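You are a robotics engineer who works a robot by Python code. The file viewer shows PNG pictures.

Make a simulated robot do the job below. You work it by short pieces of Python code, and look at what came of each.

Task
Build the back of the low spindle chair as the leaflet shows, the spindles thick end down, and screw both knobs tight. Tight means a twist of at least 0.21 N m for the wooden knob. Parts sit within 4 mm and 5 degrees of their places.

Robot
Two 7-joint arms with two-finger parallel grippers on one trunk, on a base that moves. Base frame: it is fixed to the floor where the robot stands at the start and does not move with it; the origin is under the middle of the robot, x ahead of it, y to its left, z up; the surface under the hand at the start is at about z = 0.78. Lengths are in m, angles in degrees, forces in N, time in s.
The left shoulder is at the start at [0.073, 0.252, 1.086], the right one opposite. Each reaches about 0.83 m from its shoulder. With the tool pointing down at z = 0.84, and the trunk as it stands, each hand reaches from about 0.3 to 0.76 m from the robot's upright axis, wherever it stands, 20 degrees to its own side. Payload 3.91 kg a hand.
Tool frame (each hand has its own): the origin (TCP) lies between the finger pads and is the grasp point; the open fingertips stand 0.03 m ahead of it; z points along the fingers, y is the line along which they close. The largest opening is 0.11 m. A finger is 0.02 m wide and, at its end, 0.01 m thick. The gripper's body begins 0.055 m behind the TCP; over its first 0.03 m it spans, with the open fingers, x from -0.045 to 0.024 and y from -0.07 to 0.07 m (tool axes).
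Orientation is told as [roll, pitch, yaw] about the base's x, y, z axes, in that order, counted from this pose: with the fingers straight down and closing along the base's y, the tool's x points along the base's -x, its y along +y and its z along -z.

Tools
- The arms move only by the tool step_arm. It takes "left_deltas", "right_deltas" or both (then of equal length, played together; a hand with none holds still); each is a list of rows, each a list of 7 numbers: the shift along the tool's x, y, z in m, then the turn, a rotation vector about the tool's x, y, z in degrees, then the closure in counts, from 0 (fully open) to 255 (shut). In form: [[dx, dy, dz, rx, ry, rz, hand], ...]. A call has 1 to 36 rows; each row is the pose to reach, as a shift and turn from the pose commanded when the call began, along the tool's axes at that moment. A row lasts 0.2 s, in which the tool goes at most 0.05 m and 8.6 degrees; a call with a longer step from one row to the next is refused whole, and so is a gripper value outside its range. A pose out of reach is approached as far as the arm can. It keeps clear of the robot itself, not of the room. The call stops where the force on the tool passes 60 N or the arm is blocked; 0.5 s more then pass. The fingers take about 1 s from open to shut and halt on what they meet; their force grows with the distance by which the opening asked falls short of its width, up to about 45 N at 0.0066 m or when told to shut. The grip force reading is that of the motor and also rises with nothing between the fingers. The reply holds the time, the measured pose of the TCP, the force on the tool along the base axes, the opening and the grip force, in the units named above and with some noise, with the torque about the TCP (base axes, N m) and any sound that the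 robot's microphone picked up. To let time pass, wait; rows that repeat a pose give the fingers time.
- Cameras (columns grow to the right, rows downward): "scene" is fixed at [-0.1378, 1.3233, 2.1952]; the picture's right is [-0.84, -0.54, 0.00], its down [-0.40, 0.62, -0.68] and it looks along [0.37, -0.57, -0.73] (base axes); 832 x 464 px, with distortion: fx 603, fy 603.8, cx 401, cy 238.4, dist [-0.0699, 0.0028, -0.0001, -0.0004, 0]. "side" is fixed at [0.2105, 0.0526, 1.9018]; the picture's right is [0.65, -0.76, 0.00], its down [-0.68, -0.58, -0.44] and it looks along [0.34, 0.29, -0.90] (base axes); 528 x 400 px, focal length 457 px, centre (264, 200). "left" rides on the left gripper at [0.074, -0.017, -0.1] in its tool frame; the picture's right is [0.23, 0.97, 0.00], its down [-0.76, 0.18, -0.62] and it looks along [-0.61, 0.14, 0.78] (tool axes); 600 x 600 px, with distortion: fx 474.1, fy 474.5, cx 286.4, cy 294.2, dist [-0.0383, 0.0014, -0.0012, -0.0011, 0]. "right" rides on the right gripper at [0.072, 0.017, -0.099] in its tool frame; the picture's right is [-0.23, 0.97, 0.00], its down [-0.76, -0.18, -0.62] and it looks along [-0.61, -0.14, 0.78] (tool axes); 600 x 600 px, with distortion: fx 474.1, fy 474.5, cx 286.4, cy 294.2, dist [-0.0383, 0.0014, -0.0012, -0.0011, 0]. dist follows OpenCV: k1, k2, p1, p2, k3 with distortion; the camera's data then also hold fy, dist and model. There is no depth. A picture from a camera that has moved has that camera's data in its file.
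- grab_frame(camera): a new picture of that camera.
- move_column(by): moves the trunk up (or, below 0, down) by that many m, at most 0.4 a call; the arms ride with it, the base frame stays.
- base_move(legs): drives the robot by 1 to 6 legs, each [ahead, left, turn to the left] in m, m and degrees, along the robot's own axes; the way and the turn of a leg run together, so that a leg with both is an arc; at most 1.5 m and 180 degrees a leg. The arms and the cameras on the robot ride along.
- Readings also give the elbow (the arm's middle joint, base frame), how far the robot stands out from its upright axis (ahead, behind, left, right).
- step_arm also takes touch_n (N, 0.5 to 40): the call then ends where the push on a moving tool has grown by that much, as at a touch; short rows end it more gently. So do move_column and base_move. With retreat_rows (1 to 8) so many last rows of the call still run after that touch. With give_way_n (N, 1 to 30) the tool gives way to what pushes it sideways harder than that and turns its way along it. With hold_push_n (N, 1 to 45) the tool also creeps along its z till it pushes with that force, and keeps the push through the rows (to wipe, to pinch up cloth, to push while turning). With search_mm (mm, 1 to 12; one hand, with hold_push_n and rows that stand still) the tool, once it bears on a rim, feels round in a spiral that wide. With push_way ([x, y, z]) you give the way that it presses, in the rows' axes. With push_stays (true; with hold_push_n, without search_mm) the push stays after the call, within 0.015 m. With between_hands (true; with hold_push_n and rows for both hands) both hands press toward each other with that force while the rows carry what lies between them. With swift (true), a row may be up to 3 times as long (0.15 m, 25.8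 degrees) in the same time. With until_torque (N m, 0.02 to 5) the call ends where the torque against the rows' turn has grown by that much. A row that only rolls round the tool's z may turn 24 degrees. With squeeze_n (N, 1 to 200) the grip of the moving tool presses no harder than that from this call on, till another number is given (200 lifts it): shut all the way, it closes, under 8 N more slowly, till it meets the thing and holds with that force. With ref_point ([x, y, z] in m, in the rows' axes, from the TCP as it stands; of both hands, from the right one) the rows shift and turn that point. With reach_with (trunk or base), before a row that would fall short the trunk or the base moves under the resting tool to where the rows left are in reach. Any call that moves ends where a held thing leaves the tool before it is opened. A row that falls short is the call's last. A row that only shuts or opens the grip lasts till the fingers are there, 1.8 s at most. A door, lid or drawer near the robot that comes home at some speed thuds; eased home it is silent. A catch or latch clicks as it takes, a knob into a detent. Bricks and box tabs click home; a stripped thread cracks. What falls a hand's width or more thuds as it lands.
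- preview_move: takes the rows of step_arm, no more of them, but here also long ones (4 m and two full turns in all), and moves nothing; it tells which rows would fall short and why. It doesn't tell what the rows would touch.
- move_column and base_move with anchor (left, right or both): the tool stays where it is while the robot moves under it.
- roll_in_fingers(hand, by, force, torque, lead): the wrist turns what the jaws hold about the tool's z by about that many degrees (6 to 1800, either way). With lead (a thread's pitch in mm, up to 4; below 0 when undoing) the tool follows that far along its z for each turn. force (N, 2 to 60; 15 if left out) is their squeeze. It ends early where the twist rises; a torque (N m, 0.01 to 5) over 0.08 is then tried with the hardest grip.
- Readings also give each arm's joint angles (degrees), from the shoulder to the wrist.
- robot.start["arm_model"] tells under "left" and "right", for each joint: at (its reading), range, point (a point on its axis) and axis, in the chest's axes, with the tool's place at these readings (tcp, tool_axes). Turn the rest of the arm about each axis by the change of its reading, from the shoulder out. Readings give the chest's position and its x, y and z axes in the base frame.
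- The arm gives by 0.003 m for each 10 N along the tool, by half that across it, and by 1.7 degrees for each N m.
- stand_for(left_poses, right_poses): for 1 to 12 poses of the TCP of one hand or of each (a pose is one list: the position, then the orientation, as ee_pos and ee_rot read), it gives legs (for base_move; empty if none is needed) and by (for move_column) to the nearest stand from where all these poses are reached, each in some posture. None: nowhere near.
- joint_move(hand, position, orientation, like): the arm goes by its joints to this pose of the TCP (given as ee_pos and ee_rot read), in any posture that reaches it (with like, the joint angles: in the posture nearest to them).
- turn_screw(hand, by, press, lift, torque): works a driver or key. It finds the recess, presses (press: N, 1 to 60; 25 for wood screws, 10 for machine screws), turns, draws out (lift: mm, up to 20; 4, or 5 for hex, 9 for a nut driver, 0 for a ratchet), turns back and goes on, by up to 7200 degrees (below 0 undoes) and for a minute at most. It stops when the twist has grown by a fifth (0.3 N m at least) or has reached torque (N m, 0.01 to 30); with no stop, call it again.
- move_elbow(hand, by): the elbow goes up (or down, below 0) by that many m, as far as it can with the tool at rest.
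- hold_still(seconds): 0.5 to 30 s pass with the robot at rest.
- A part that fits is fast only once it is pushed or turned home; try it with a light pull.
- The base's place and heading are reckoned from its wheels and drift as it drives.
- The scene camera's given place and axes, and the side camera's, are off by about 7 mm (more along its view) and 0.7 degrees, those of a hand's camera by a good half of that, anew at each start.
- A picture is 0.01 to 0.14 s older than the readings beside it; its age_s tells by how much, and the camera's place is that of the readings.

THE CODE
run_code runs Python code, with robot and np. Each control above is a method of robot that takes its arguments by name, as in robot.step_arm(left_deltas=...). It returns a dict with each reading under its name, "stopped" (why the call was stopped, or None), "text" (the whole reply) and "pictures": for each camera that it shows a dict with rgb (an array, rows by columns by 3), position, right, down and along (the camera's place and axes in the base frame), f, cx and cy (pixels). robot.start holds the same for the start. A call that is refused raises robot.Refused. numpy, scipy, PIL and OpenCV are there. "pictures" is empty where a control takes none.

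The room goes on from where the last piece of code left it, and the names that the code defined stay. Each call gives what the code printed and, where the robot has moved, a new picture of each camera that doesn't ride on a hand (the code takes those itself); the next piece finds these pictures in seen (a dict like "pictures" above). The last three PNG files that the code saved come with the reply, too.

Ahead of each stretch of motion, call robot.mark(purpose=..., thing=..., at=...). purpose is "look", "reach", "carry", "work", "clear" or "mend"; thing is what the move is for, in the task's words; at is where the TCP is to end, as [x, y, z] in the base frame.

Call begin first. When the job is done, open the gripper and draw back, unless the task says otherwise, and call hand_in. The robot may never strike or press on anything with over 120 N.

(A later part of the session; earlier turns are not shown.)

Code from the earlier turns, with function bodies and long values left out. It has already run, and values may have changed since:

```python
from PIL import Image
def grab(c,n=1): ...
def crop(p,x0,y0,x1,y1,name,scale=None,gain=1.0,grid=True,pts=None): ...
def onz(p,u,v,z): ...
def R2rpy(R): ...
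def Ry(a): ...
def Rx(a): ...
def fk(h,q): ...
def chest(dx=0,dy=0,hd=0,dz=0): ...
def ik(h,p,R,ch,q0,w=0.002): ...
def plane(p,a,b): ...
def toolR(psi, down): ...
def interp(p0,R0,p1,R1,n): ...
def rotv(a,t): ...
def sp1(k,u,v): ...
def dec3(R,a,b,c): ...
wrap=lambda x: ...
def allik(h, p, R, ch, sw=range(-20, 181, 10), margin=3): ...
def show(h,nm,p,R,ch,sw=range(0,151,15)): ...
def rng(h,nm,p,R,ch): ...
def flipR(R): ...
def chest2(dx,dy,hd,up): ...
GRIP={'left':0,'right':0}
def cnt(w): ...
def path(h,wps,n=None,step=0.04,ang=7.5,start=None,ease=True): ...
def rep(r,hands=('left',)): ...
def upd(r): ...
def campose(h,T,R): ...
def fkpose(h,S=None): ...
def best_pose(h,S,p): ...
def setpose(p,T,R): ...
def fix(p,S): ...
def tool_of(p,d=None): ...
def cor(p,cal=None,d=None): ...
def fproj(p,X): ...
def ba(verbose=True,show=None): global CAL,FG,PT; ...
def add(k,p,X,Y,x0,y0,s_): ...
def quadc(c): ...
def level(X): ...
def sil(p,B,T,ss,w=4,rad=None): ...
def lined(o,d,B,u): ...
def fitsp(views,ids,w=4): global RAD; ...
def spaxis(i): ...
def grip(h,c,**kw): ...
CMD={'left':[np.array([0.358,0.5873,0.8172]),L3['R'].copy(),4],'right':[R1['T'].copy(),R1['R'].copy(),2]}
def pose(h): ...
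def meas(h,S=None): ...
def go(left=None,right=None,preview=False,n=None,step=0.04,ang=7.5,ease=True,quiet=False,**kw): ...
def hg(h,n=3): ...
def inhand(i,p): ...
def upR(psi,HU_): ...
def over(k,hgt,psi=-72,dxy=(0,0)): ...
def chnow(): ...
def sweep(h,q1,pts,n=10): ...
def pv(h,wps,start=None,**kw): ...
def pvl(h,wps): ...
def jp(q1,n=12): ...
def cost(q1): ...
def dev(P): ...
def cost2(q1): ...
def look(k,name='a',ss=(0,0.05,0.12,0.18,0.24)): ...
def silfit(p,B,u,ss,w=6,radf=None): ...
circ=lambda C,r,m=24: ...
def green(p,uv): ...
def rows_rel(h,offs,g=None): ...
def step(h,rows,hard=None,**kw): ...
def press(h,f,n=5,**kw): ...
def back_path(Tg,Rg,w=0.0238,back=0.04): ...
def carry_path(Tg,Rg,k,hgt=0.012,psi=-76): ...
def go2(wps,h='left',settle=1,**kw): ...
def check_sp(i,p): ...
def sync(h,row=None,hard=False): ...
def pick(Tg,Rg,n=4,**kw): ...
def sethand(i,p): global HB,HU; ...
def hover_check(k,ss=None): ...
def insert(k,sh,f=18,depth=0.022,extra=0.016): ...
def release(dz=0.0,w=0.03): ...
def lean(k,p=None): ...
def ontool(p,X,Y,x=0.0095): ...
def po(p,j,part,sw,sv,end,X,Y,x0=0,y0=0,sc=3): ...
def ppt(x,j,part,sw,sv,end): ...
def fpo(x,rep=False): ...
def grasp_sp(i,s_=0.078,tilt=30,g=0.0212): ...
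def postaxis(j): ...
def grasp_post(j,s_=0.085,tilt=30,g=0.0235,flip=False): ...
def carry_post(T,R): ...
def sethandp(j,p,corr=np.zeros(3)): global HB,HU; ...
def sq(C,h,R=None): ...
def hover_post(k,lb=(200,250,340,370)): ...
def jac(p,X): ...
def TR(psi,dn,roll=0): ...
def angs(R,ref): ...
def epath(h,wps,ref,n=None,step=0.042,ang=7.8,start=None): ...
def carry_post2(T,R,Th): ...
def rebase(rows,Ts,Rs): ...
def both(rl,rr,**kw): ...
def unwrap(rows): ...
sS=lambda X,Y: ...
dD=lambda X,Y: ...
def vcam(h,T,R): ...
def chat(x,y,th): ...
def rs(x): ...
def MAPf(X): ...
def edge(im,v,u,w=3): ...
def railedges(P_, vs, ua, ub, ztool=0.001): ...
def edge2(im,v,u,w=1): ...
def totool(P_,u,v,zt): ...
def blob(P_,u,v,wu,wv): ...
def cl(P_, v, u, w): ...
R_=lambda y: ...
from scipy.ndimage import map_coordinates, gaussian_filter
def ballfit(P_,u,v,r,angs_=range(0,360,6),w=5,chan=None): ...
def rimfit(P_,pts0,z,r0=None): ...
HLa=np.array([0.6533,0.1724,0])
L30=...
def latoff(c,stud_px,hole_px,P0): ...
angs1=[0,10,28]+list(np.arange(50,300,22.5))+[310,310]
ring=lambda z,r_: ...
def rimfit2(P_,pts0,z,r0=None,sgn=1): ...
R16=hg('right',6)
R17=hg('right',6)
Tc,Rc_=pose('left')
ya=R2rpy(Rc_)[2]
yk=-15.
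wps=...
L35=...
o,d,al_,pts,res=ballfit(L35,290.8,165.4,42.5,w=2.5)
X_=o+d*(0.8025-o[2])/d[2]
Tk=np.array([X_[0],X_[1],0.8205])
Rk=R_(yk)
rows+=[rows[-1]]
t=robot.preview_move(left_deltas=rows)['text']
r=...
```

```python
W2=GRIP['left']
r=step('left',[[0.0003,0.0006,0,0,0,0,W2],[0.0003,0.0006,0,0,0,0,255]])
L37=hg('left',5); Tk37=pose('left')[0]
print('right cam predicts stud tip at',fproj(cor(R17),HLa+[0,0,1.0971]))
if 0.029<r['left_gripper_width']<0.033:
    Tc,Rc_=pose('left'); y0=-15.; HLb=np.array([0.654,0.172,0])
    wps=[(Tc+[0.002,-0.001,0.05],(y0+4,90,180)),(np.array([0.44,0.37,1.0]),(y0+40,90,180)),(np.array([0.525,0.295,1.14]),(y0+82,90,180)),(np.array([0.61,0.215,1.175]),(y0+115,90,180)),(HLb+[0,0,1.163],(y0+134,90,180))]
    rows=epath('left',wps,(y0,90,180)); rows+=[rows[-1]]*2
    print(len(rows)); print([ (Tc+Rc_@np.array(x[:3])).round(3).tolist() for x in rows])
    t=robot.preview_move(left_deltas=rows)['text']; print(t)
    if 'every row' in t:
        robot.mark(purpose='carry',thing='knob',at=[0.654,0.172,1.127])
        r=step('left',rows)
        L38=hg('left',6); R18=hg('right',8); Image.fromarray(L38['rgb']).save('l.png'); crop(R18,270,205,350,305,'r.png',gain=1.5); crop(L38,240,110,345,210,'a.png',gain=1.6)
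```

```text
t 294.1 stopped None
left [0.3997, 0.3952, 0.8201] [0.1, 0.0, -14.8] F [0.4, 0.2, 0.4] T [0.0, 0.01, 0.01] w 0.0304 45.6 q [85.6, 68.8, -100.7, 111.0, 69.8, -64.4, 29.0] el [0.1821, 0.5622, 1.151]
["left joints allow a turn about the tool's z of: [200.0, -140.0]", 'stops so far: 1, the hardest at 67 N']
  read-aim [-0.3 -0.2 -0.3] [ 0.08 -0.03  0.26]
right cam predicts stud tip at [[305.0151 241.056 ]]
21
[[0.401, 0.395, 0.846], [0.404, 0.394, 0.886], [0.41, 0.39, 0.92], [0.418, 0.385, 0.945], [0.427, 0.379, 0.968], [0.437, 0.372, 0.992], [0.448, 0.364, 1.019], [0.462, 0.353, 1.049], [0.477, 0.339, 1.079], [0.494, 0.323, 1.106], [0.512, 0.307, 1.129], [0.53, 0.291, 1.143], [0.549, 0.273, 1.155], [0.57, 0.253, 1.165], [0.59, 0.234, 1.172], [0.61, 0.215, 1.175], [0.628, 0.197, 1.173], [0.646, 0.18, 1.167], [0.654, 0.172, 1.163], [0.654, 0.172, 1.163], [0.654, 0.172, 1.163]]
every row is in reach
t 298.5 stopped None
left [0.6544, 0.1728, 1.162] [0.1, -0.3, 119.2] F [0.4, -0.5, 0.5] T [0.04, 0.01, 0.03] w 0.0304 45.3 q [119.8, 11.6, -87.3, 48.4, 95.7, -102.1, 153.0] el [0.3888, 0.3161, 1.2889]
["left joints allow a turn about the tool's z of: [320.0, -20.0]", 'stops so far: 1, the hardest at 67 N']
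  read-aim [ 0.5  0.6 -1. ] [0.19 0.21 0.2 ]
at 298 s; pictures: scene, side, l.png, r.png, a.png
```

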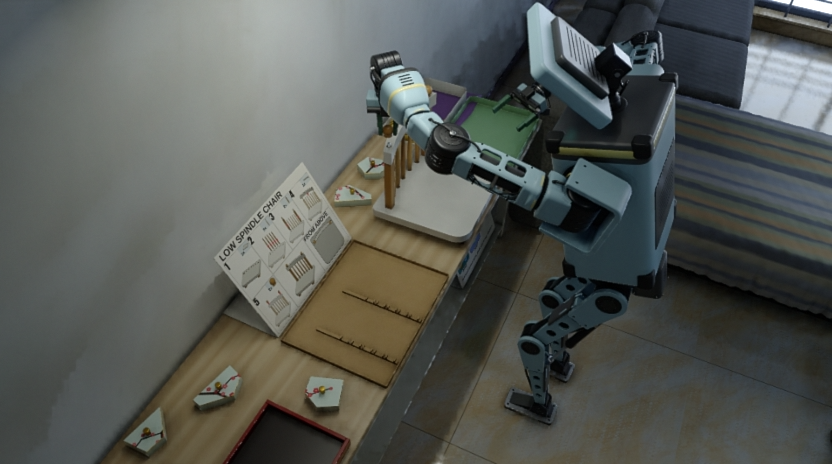

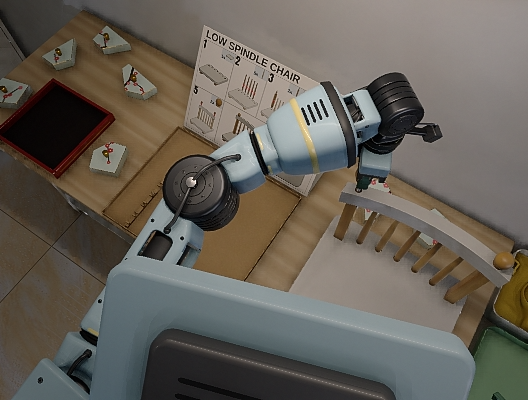

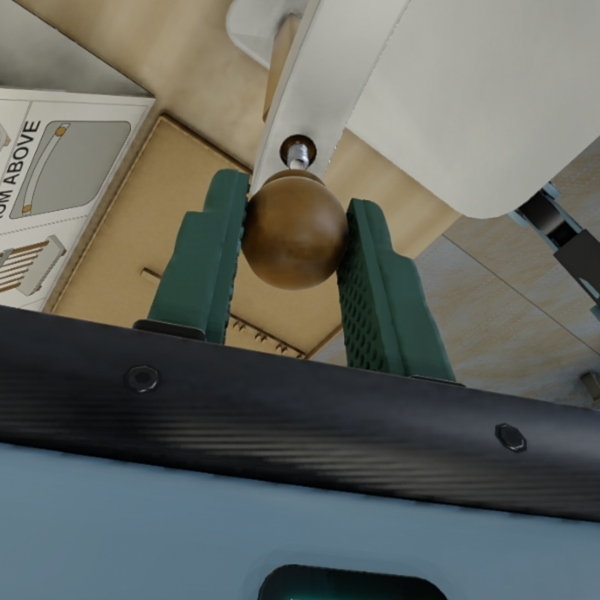

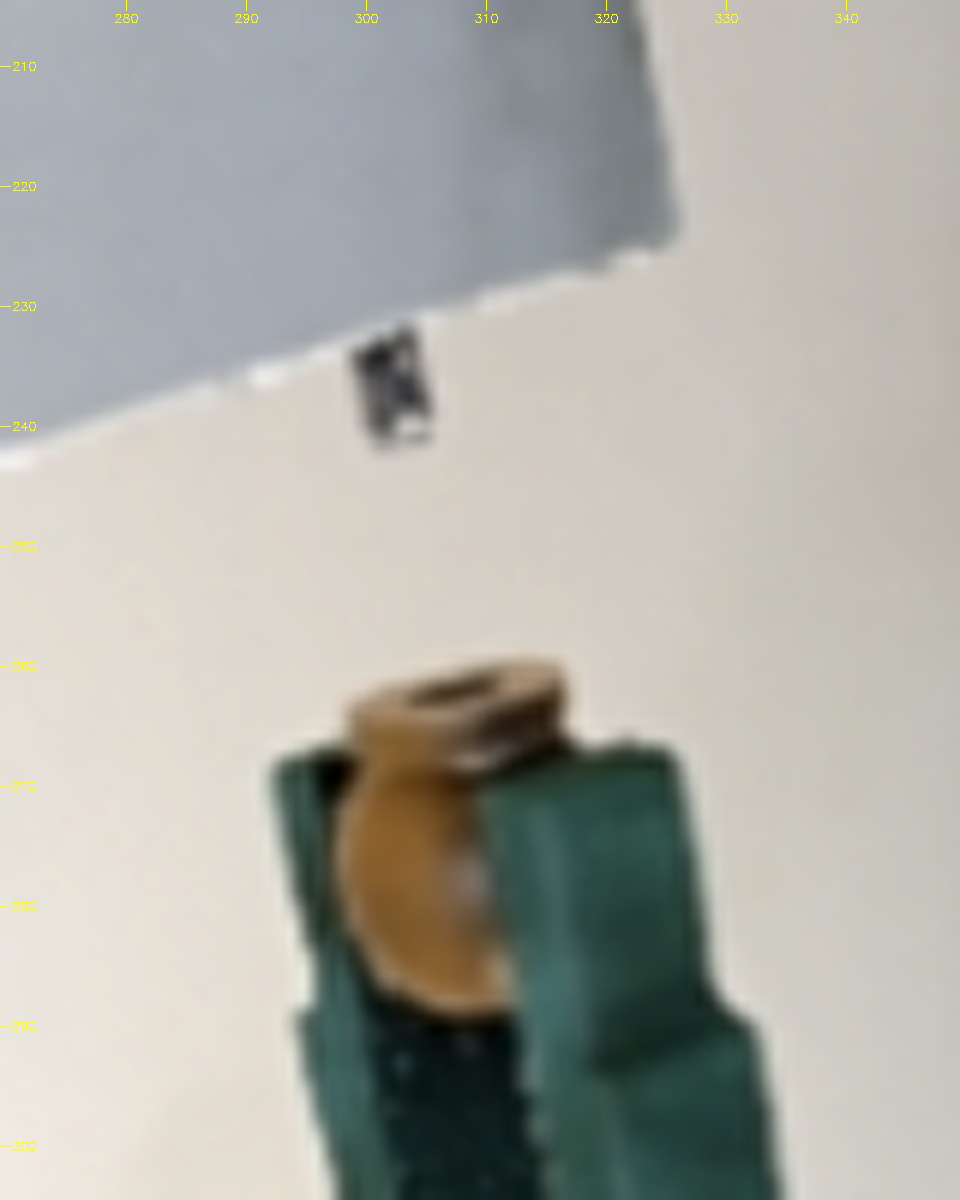

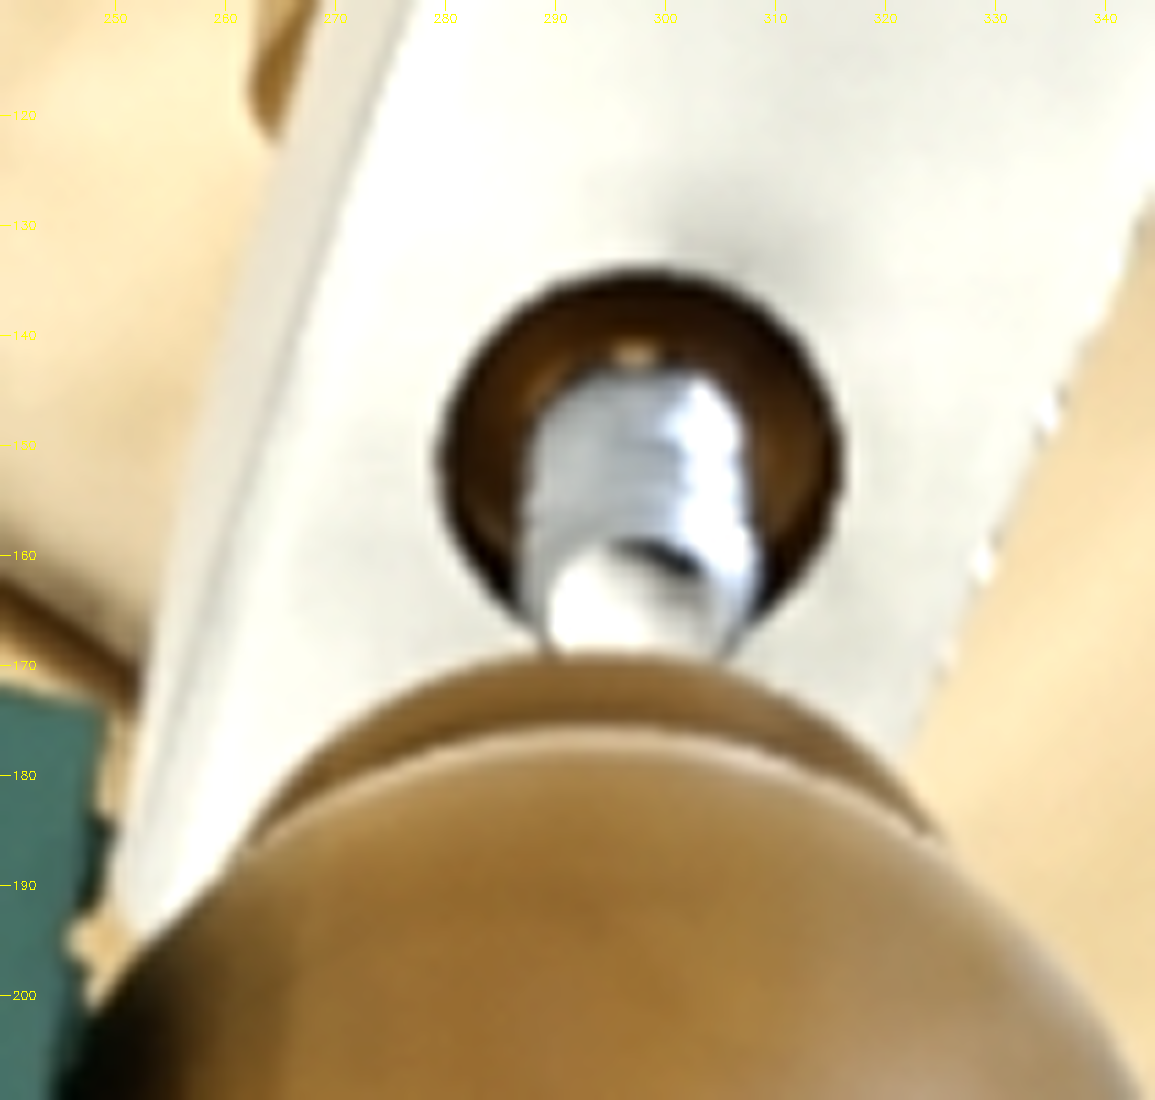

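```python
T_,Rr=tool_of(L38); print(T_,R2rpy(Rr))
x,e,U=rimfit(L38,[(281,143.5),(285,138.5),(291,135),(298,133.8),(305,135.3),(311,139.5),(314.5,145)],1.0858); print('rail hole',x.round(4),e)
x1,e,U1=rimfit2(L38,[(266,181),(272,175.5),(280,171),(286,169.5),(294,168.8),(305,170.2),(315,175),(321,180.5)],T_[2]-0.0369,0.012,1); print('collar',x1.round(4),e)
c38=cor(L38); print('stud tip',onz(c38,297.2,165.3,1.0985).round(4),' (first knob: stud tip', onz(cor(L30),287.3,169.8,1.0985).round(4),')')
c18=cor(R18)
a=np.array([[cl(R18,v,302.2+(v-236)*0.19,6)[0],v,cl(R18,v,302.2+(v-236)*0.19,6)[1]] for v in range(235,240)]); print(a.round(2))
n,off,zh=latoff(c18,a.mean(0)[:2],(307.5,261.9),HLb); print(n,off*1000,zh,'tip z',latoff(c18,a.mean(0)[:2],(303,241.2),HLb)[2])
print('left-cam offset along n',(x1[:2]-x[:2])@n[:2]*1000)
crop(L38,260,125,335,195,'a.png',gain=1.3,pts=np.r_[U,U1])
```

```text
[0.6544 0.1724 1.1622] [  0.0472  -0.1229 119.1035]
rail hole [0.654  0.1701 0.0071] 0.06380741662860914
collar [0.6542 0.1726 0.012 ] 0.1297978414692164
stud tip [0.6541 0.1703 1.0985]  (first knob: stud tip [ 0.6917 -0.116   1.0985] )
[[301.94 235.     5.78]
 [302.03 236.     5.53]
 [302.23 237.     5.52]
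 [302.5  238.     5.5 ]
 [302.83 239.     5.84]]
[ 0.8744 -0.4852  0.    ] -0.34624145238866166 1.1233964992447896 tip z 1.0964891847714018
left-cam offset along n -0.9805737655267696
at 298 s; pictures: a.png
```

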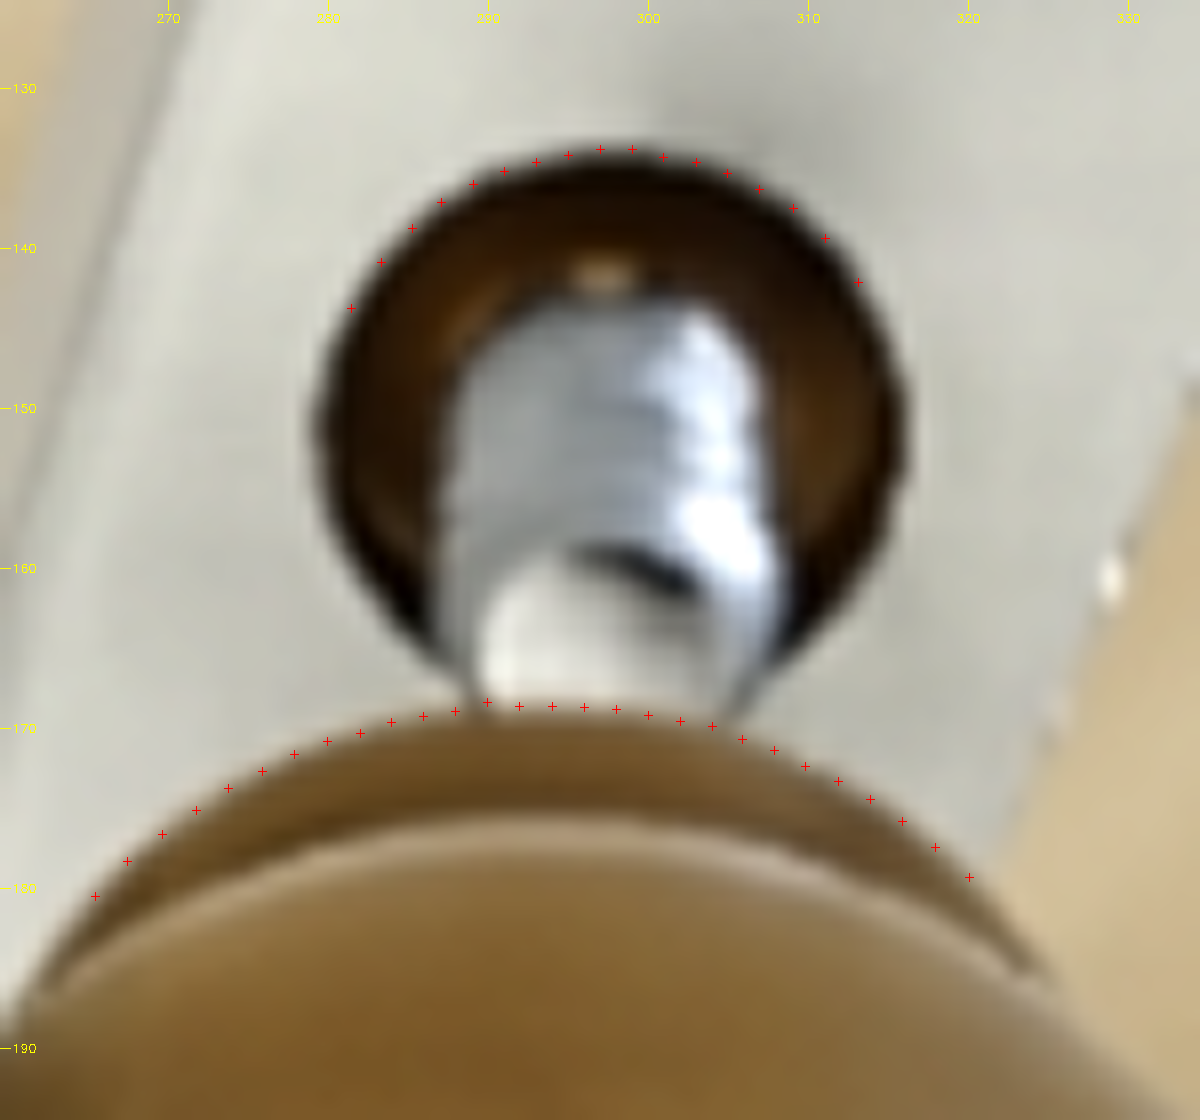

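```python
Tc,Rc_=pose('left'); Tstart=Tc.copy(); dxy=np.array([-0.0004,-0.0021,0])
zs_=[-0.005,-0.010,-0.015,-0.020,-0.024,-0.027]+[-0.029-0.002*i for i in range(8)]
rows=[list(Rc_.T@(dxy*min(1,(i+1)/2)+[0,0,z]))+[0,0,0,255] for i,z in enumerate(zs_)]
r=step('left',rows,touch_n=3)
print('sank',Tstart[2]-r['left_ee_pos'][2])
L39=hg('left',4); R19=hg('right',8); crop(L39,230,110,370,300,'l.png',gain=1.5); crop(R19,270,205,350,305,'r.png',gain=1.5)
```

```text
t 300.9 stopped stopped in row 9 (left hand): the force on the tool changed by as much as was asked; the commanded pose now lies on the row's line, as far along as the tool got
left [0.6543, 0.1705, 1.1332] [0.2, -0.3, 119.2] F [-0.7, 0.9, 0.0] T [0.0, 0.01, -0.01] w 0.0304 44.8 q [117.0, 12.7, -87.2, 51.4, 94.4, -99.8, 154.6] el [0.3916, 0.3224, 1.2705]
["left joints allow a turn about the tool's z of: [320.0, -10.0]", 'stops so far: 1, the hardest at 67 N', "stopped in row 9 (left hand): the force on the tool changed by as much as was asked; the commanded pose now lies on the row's line, as far along as the tool got"]
  resync; turn off by [0.05 0.21 0.12]
sank 0.029077639960013002
at 301 s; pictures: scene, side, l.png, r.png
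```

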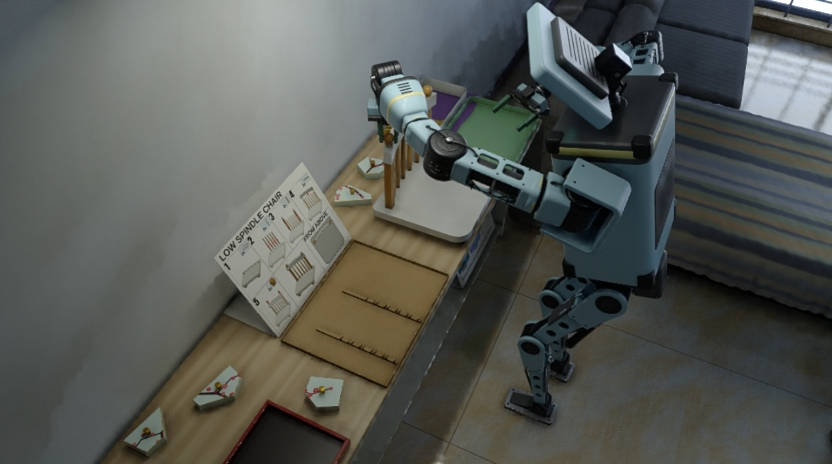

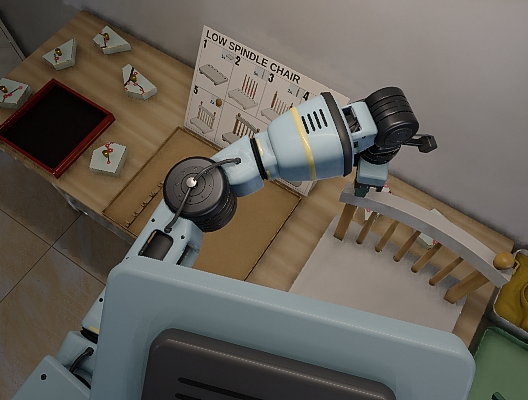

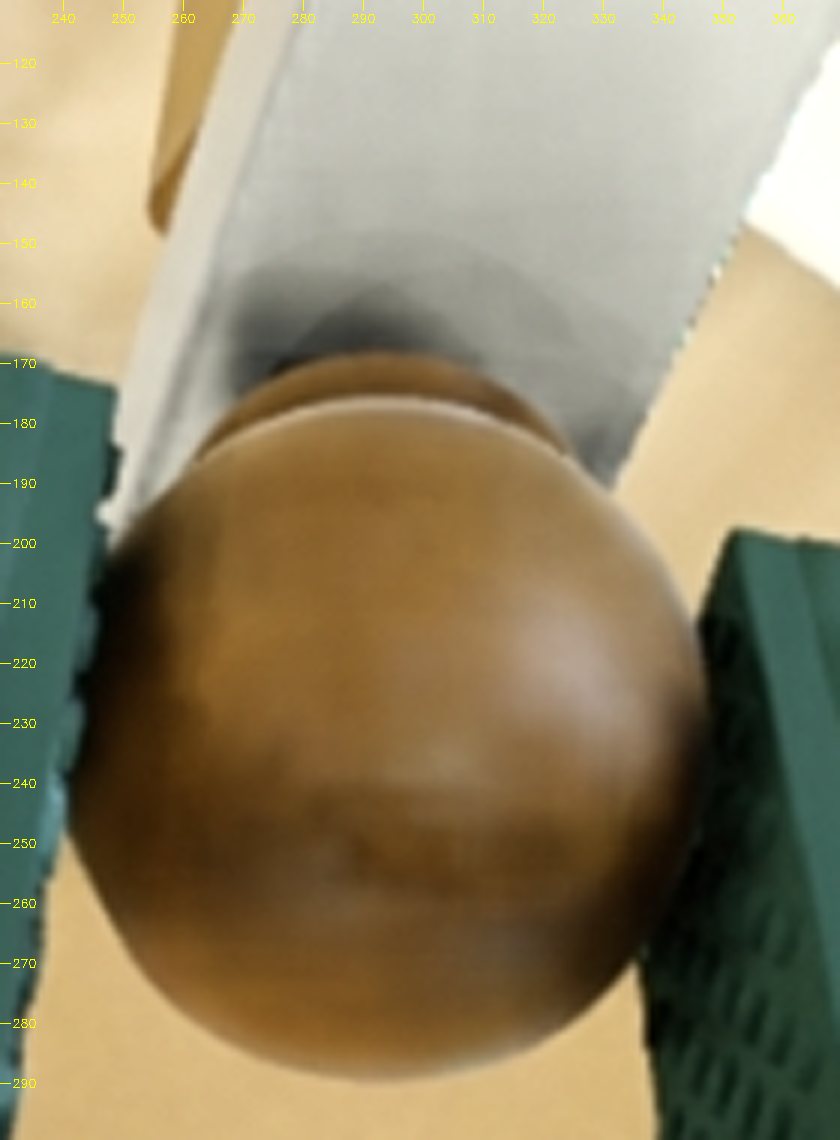

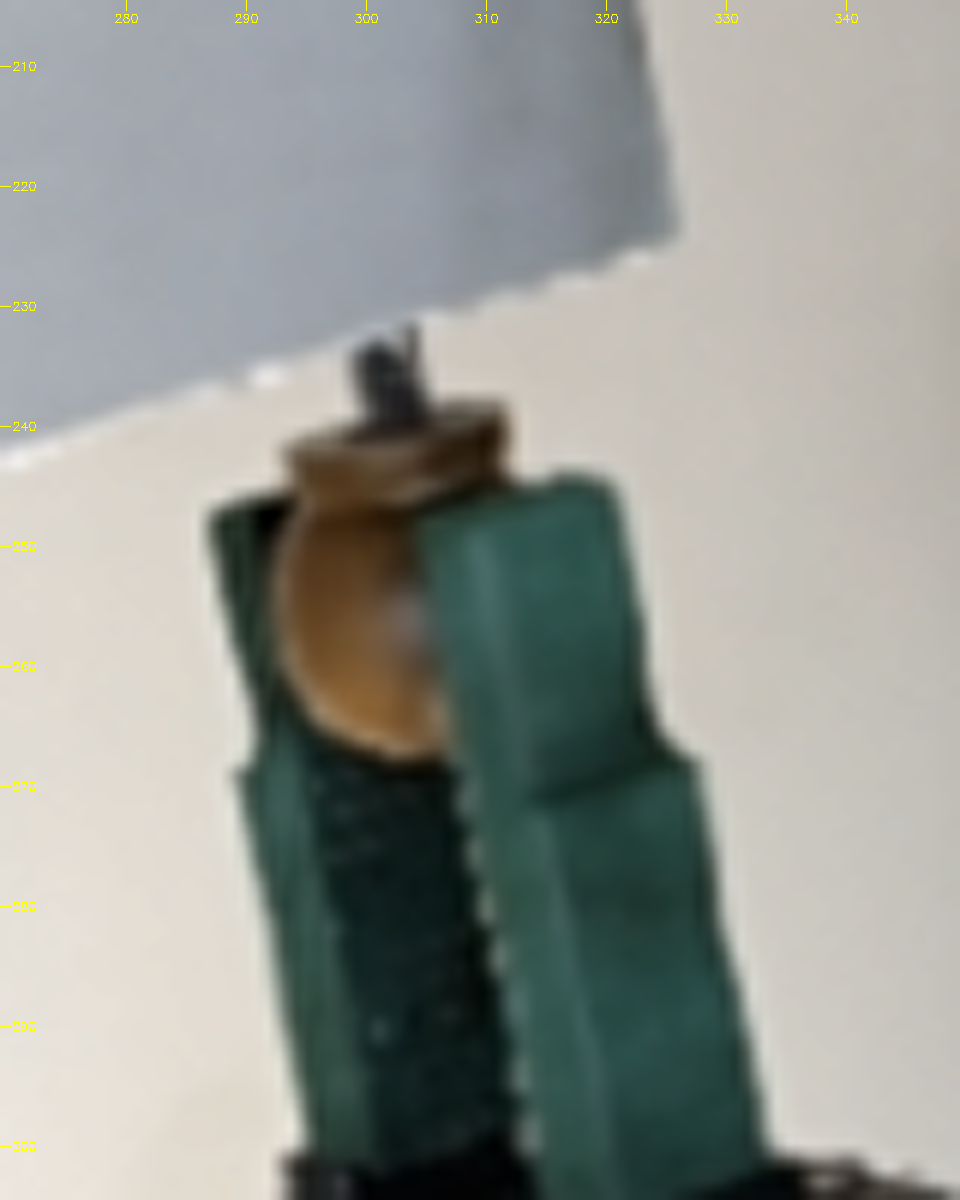

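```python
def redge(P_,vs,f_,w=4):
    im=gaussian_filter(P_['rgb'].astype(float)[...,2],0.6); c=cor(P_); Q=[];U=[]
    for v in vs:
        u0=f_(v); s=np.arange(u0-w,u0+w,0.05); g=np.gradient(map_coordinates(im,[np.full_like(s,v),s],order=3)); i=np.argmax(np.abs(g)); U.append((s[i],v)); Q.append(onz(c,s[i],v,1.0858)[:2])
    return np.array(Q),np.array(U)
Qa,Ua=redge(L38,range(150,178,3),lambda v:333.5-(v-150)*0.41)
Qb,Ub=redge(L39,range(150,188,3),lambda v:353-(v-147)*0.49)
def line(Q):
    m=Q.mean(0); t=np.linalg.svd(Q-m)[2][0]; t*=np.sign(t[1]); return m,t,np.array([t[1],-t[0]])
ma,ta,na=line(Qa); mb,tb,nb=line(Qb); print(np.degrees(np.arctan2(ta[1],ta[0])),np.degrees(np.arctan2(tb[1],tb[0])))
T39,_=tool_of(L39); print(T39)
x2,e,U2=rimfit2(L39,[(266,181),(272,175.5),(280,171),(286,169.5),(294,168.8),(305,170.2),(315,175),(321,180.5)],T39[2]-0.0369,0.012,1); print('collar',x2.round(4),e)
k39=T39[:2]+(x1[:2]-T_[:2])
print('edge->rail hole',(x[:2]-ma)@na*1000,'edge->stud',(np.array([0.6541,0.1703])-ma)@na*1000,'edge->knob',(k39-mb)@na*1000,na)
# right camera: collar's sides against the stud's axis
im=R19['rgb'].astype(float)[...,2]
for v in (234,235,236,237,241,242,243,244):
    print(v,np.round(cl(R19,v,302.3+(v-236)*0.19,6 if v<239 else 13),2))
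for v in (262,263,264,265): print('R18',v,np.round(cl(R18,v,307.8,13),2))
D4=grab('side',6); crop(D4,335,170,400,215,'d.png',gain=1.6)
S5=grab('scene',6); crop(S5,372,115,412,165,'s.png',gain=1.4)
crop(L39,240,130,370,200,'a.png',gain=2.0,pts=Ub)
```

```text
109.85546803644 112.8650107291394
[0.6544 0.1701 1.1331]
collar [0.6535 0.1703 0.012 ] 1.005280821157792
edge->rail hole 12.822984979554544 edge->stud 13.032896033472879 edge->knob 12.185573706648121 [0.9406 0.3396]
234 [301.98   5.44]
235 [301.72   5.4 ]
236 [301.9    5.61]
237 [302.13   5.6 ]
241 [304.97  13.85]
242 [302.48  18.54]
243 [302.47  18.24]
244 [302.81  18.24]
R18 262 [310.78  12.13]
R18 263 [307.83  17.66]
R18 264 [307.39  18.01]
R18 265 [307.45  17.85]
at 301 s; pictures: d.png, s.png, a.png
```

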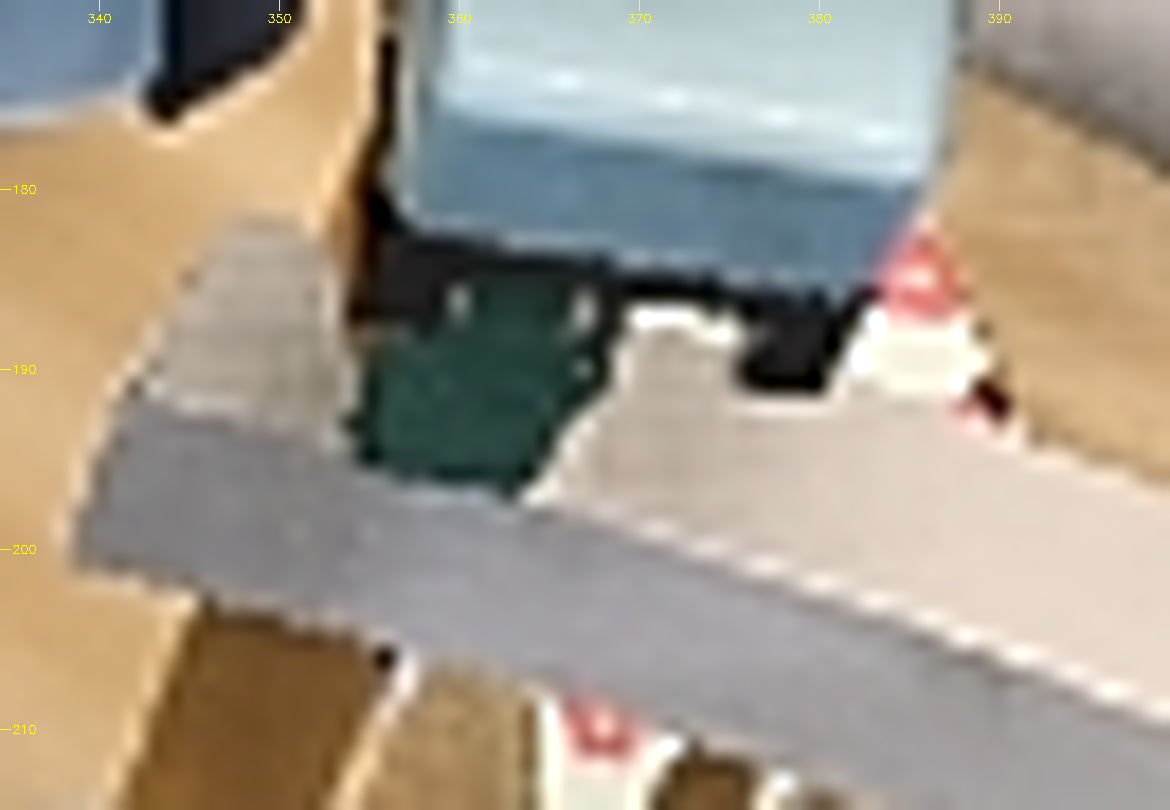

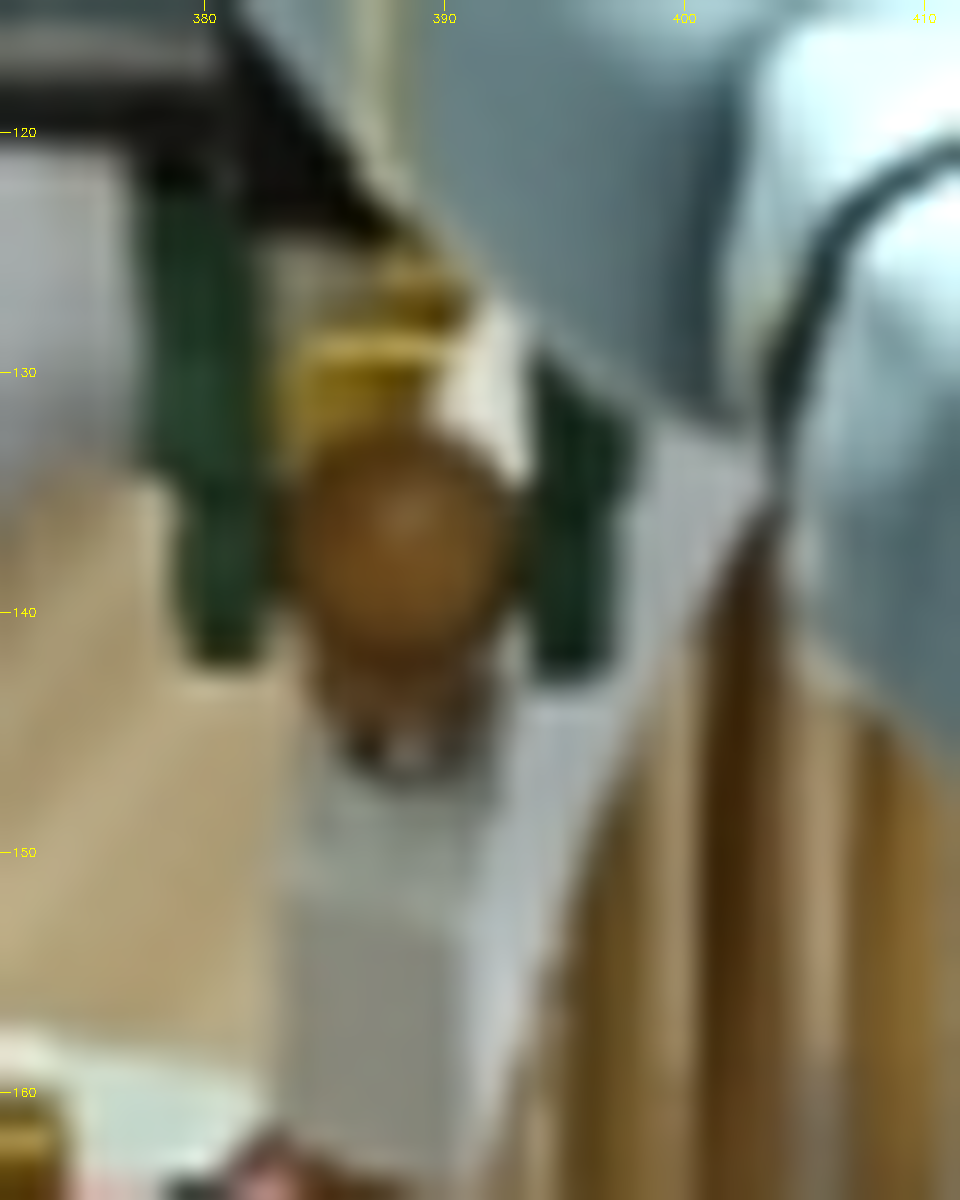

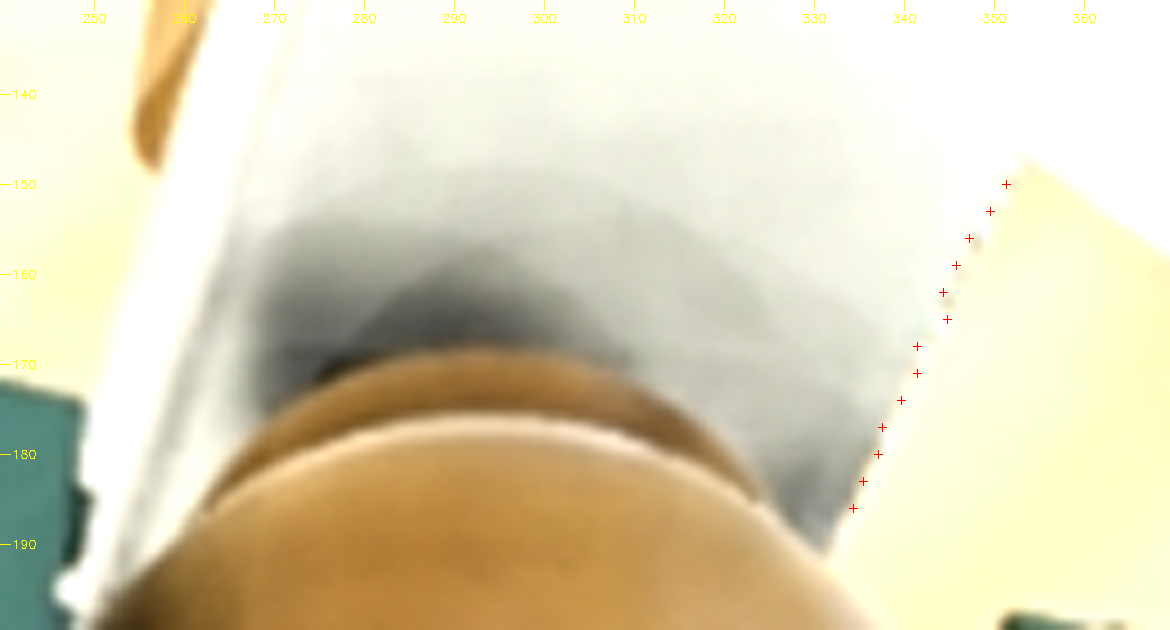

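```python
Tc,Rc_=pose('left'); dxy=np.array([0.0001,0.001,0])
zs_=[0,-0.0015,-0.003,-0.0045,-0.006,-0.0075,-0.009,-0.0105,-0.012,-0.0135]
rows=[list(Rc_.T@(dxy+[0,0,z]))+[0,0,0,255] for z in zs_]
r=step('left',rows,touch_n=4)
print('sank',Tstart[2]-r['left_ee_pos'][2])
L40=hg('left',4); R20=hg('right',8); crop(L40,230,110,370,300,'l.png',gain=1.5); crop(R20,270,205,350,305,'r.png',gain=1.5)
```

```text
t 303.1 stopped stopped in row 9 (left hand): the force on the tool changed by as much as was asked; the commanded pose now lies on the row's line, as far along as the tool got
left [0.654, 0.1703, 1.1272] [0.1, -0.3, 119.2] F [0.4, -0.4, -0.1] T [0.06, -0.05, 0.02] w 0.0304 45.0 q [116.3, 13.0, -87.2, 52.2, 93.9, -99.3, 155.0] el [0.3921, 0.3229, 1.2673]
["left joints allow a turn about the tool's z of: [320.0, -10.0]", 'stops so far: 1, the hardest at 67 N', "stopped in row 9 (left hand): the force on the tool changed by as much as was asked; the commanded pose now lies on the row's line, as far along as the tool got"]
  resync; turn off by [0.13 0.14 0.12]
sank 0.03507763996001301
at 303 s; pictures: scene, side, l.png, r.png
```

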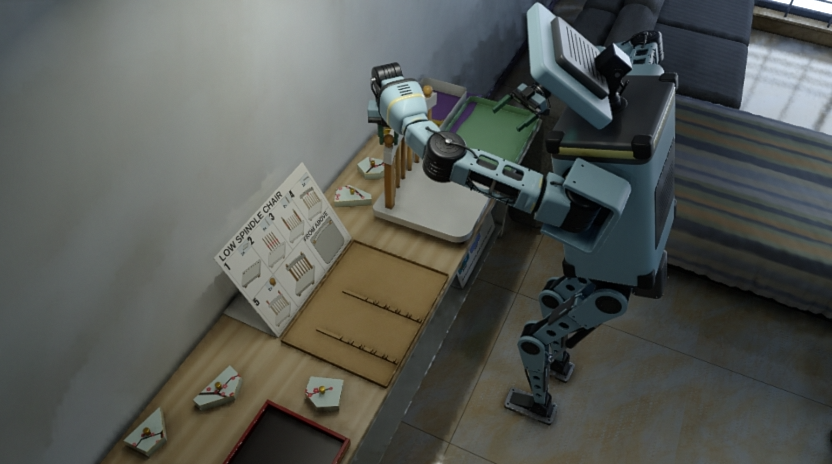

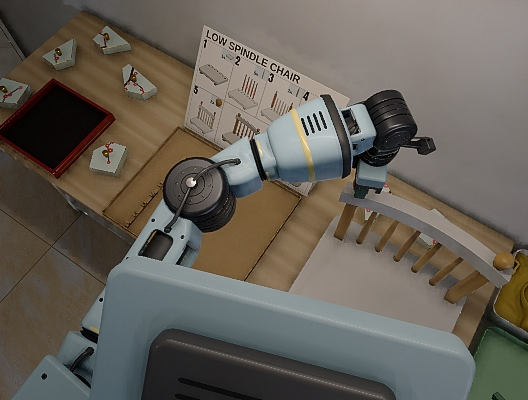

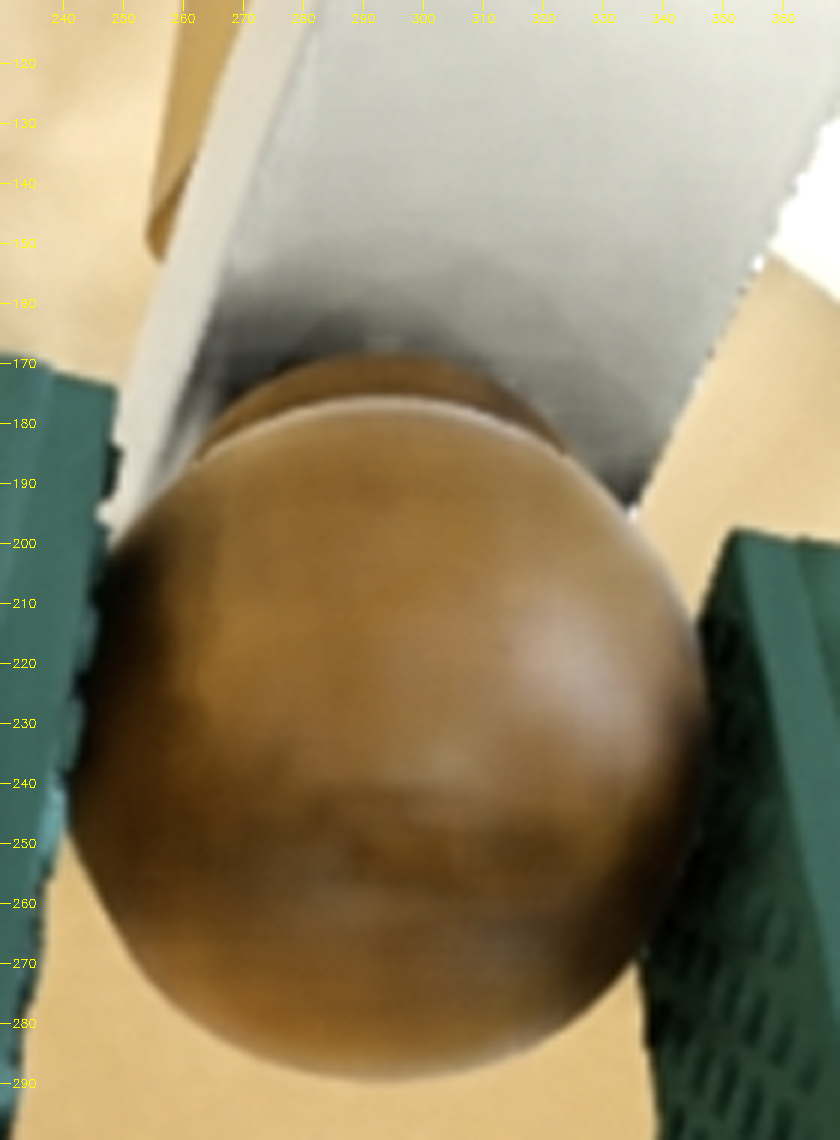

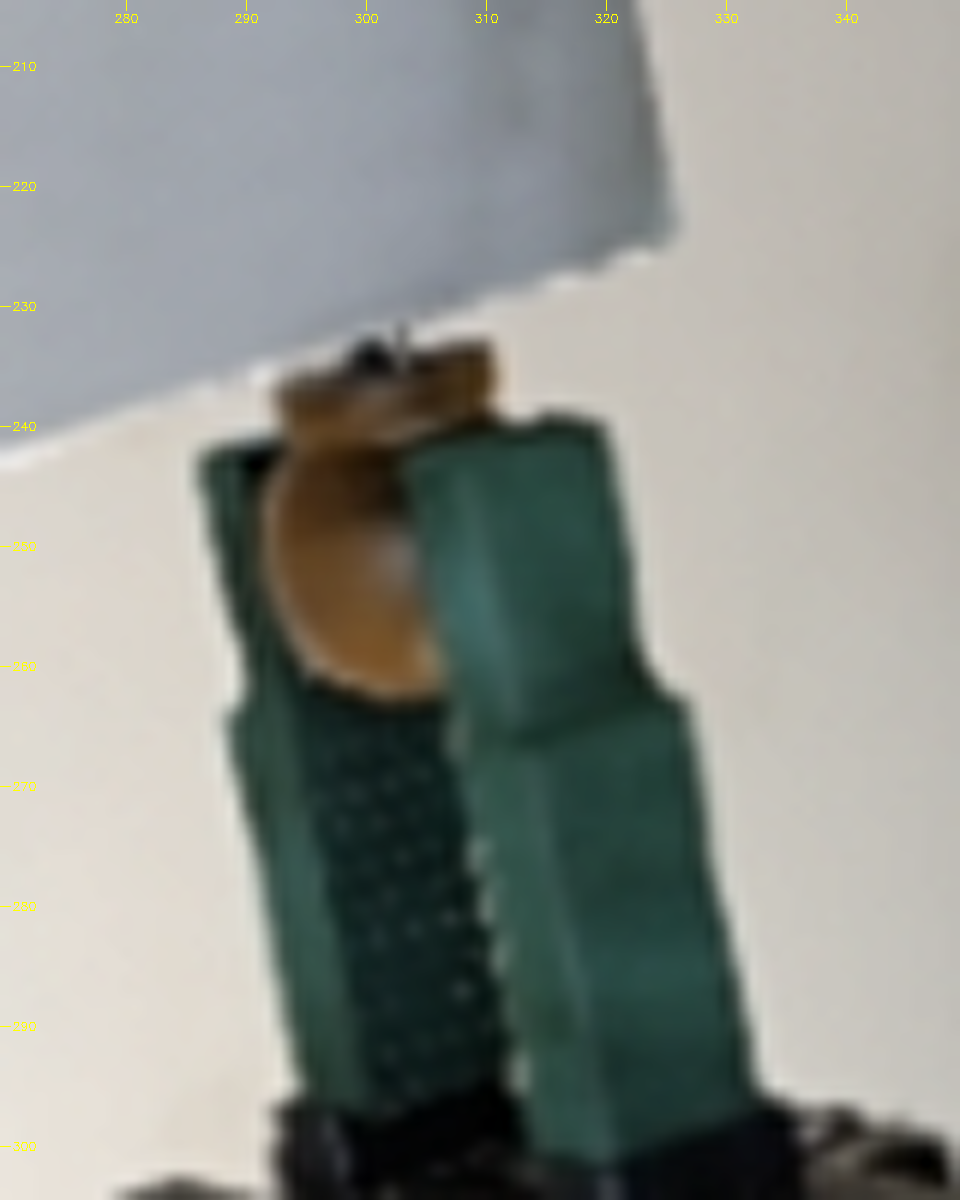

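```python
robot.mark(purpose='work',thing='knob',at=[0.654,0.1703,1.122])
rows=[[0,0,0,0,0,float(a),255] for a in angs1]
r=step('left',rows,hold_push_n=5,until_torque=0.2)
L41=hg('left',4); R21=hg('right',8); Image.fromarray(L41['rgb']).save('l.png')
Image.fromarray(np.hstack([crop(P_,280,220,330,275,'r.png',gain=1.5,scale=14) for P_ in (R20,R21)])).save('r.png')
```

```text
t 307.5 stopped None
left [0.6534, 0.1714, 1.1247] [-0.1, 0.0, 169.1] F [0.0, 0.7, 4.3] T [0.04, 0.05, 0.01] w 0.0304 45.2 q [111.3, 12.6, -75.9, 52.7, 83.8, -104.2, -155.0] el [0.3963, 0.3225, 1.2426]
["left joints allow a turn about the tool's z of: [10.0, -330.0]", 'stops so far: 1, the hardest at 67 N']
  resync; turn off by [ 0.02 -0.09  0.02]
at 307 s; pictures: scene, side, l.png, r.png
```

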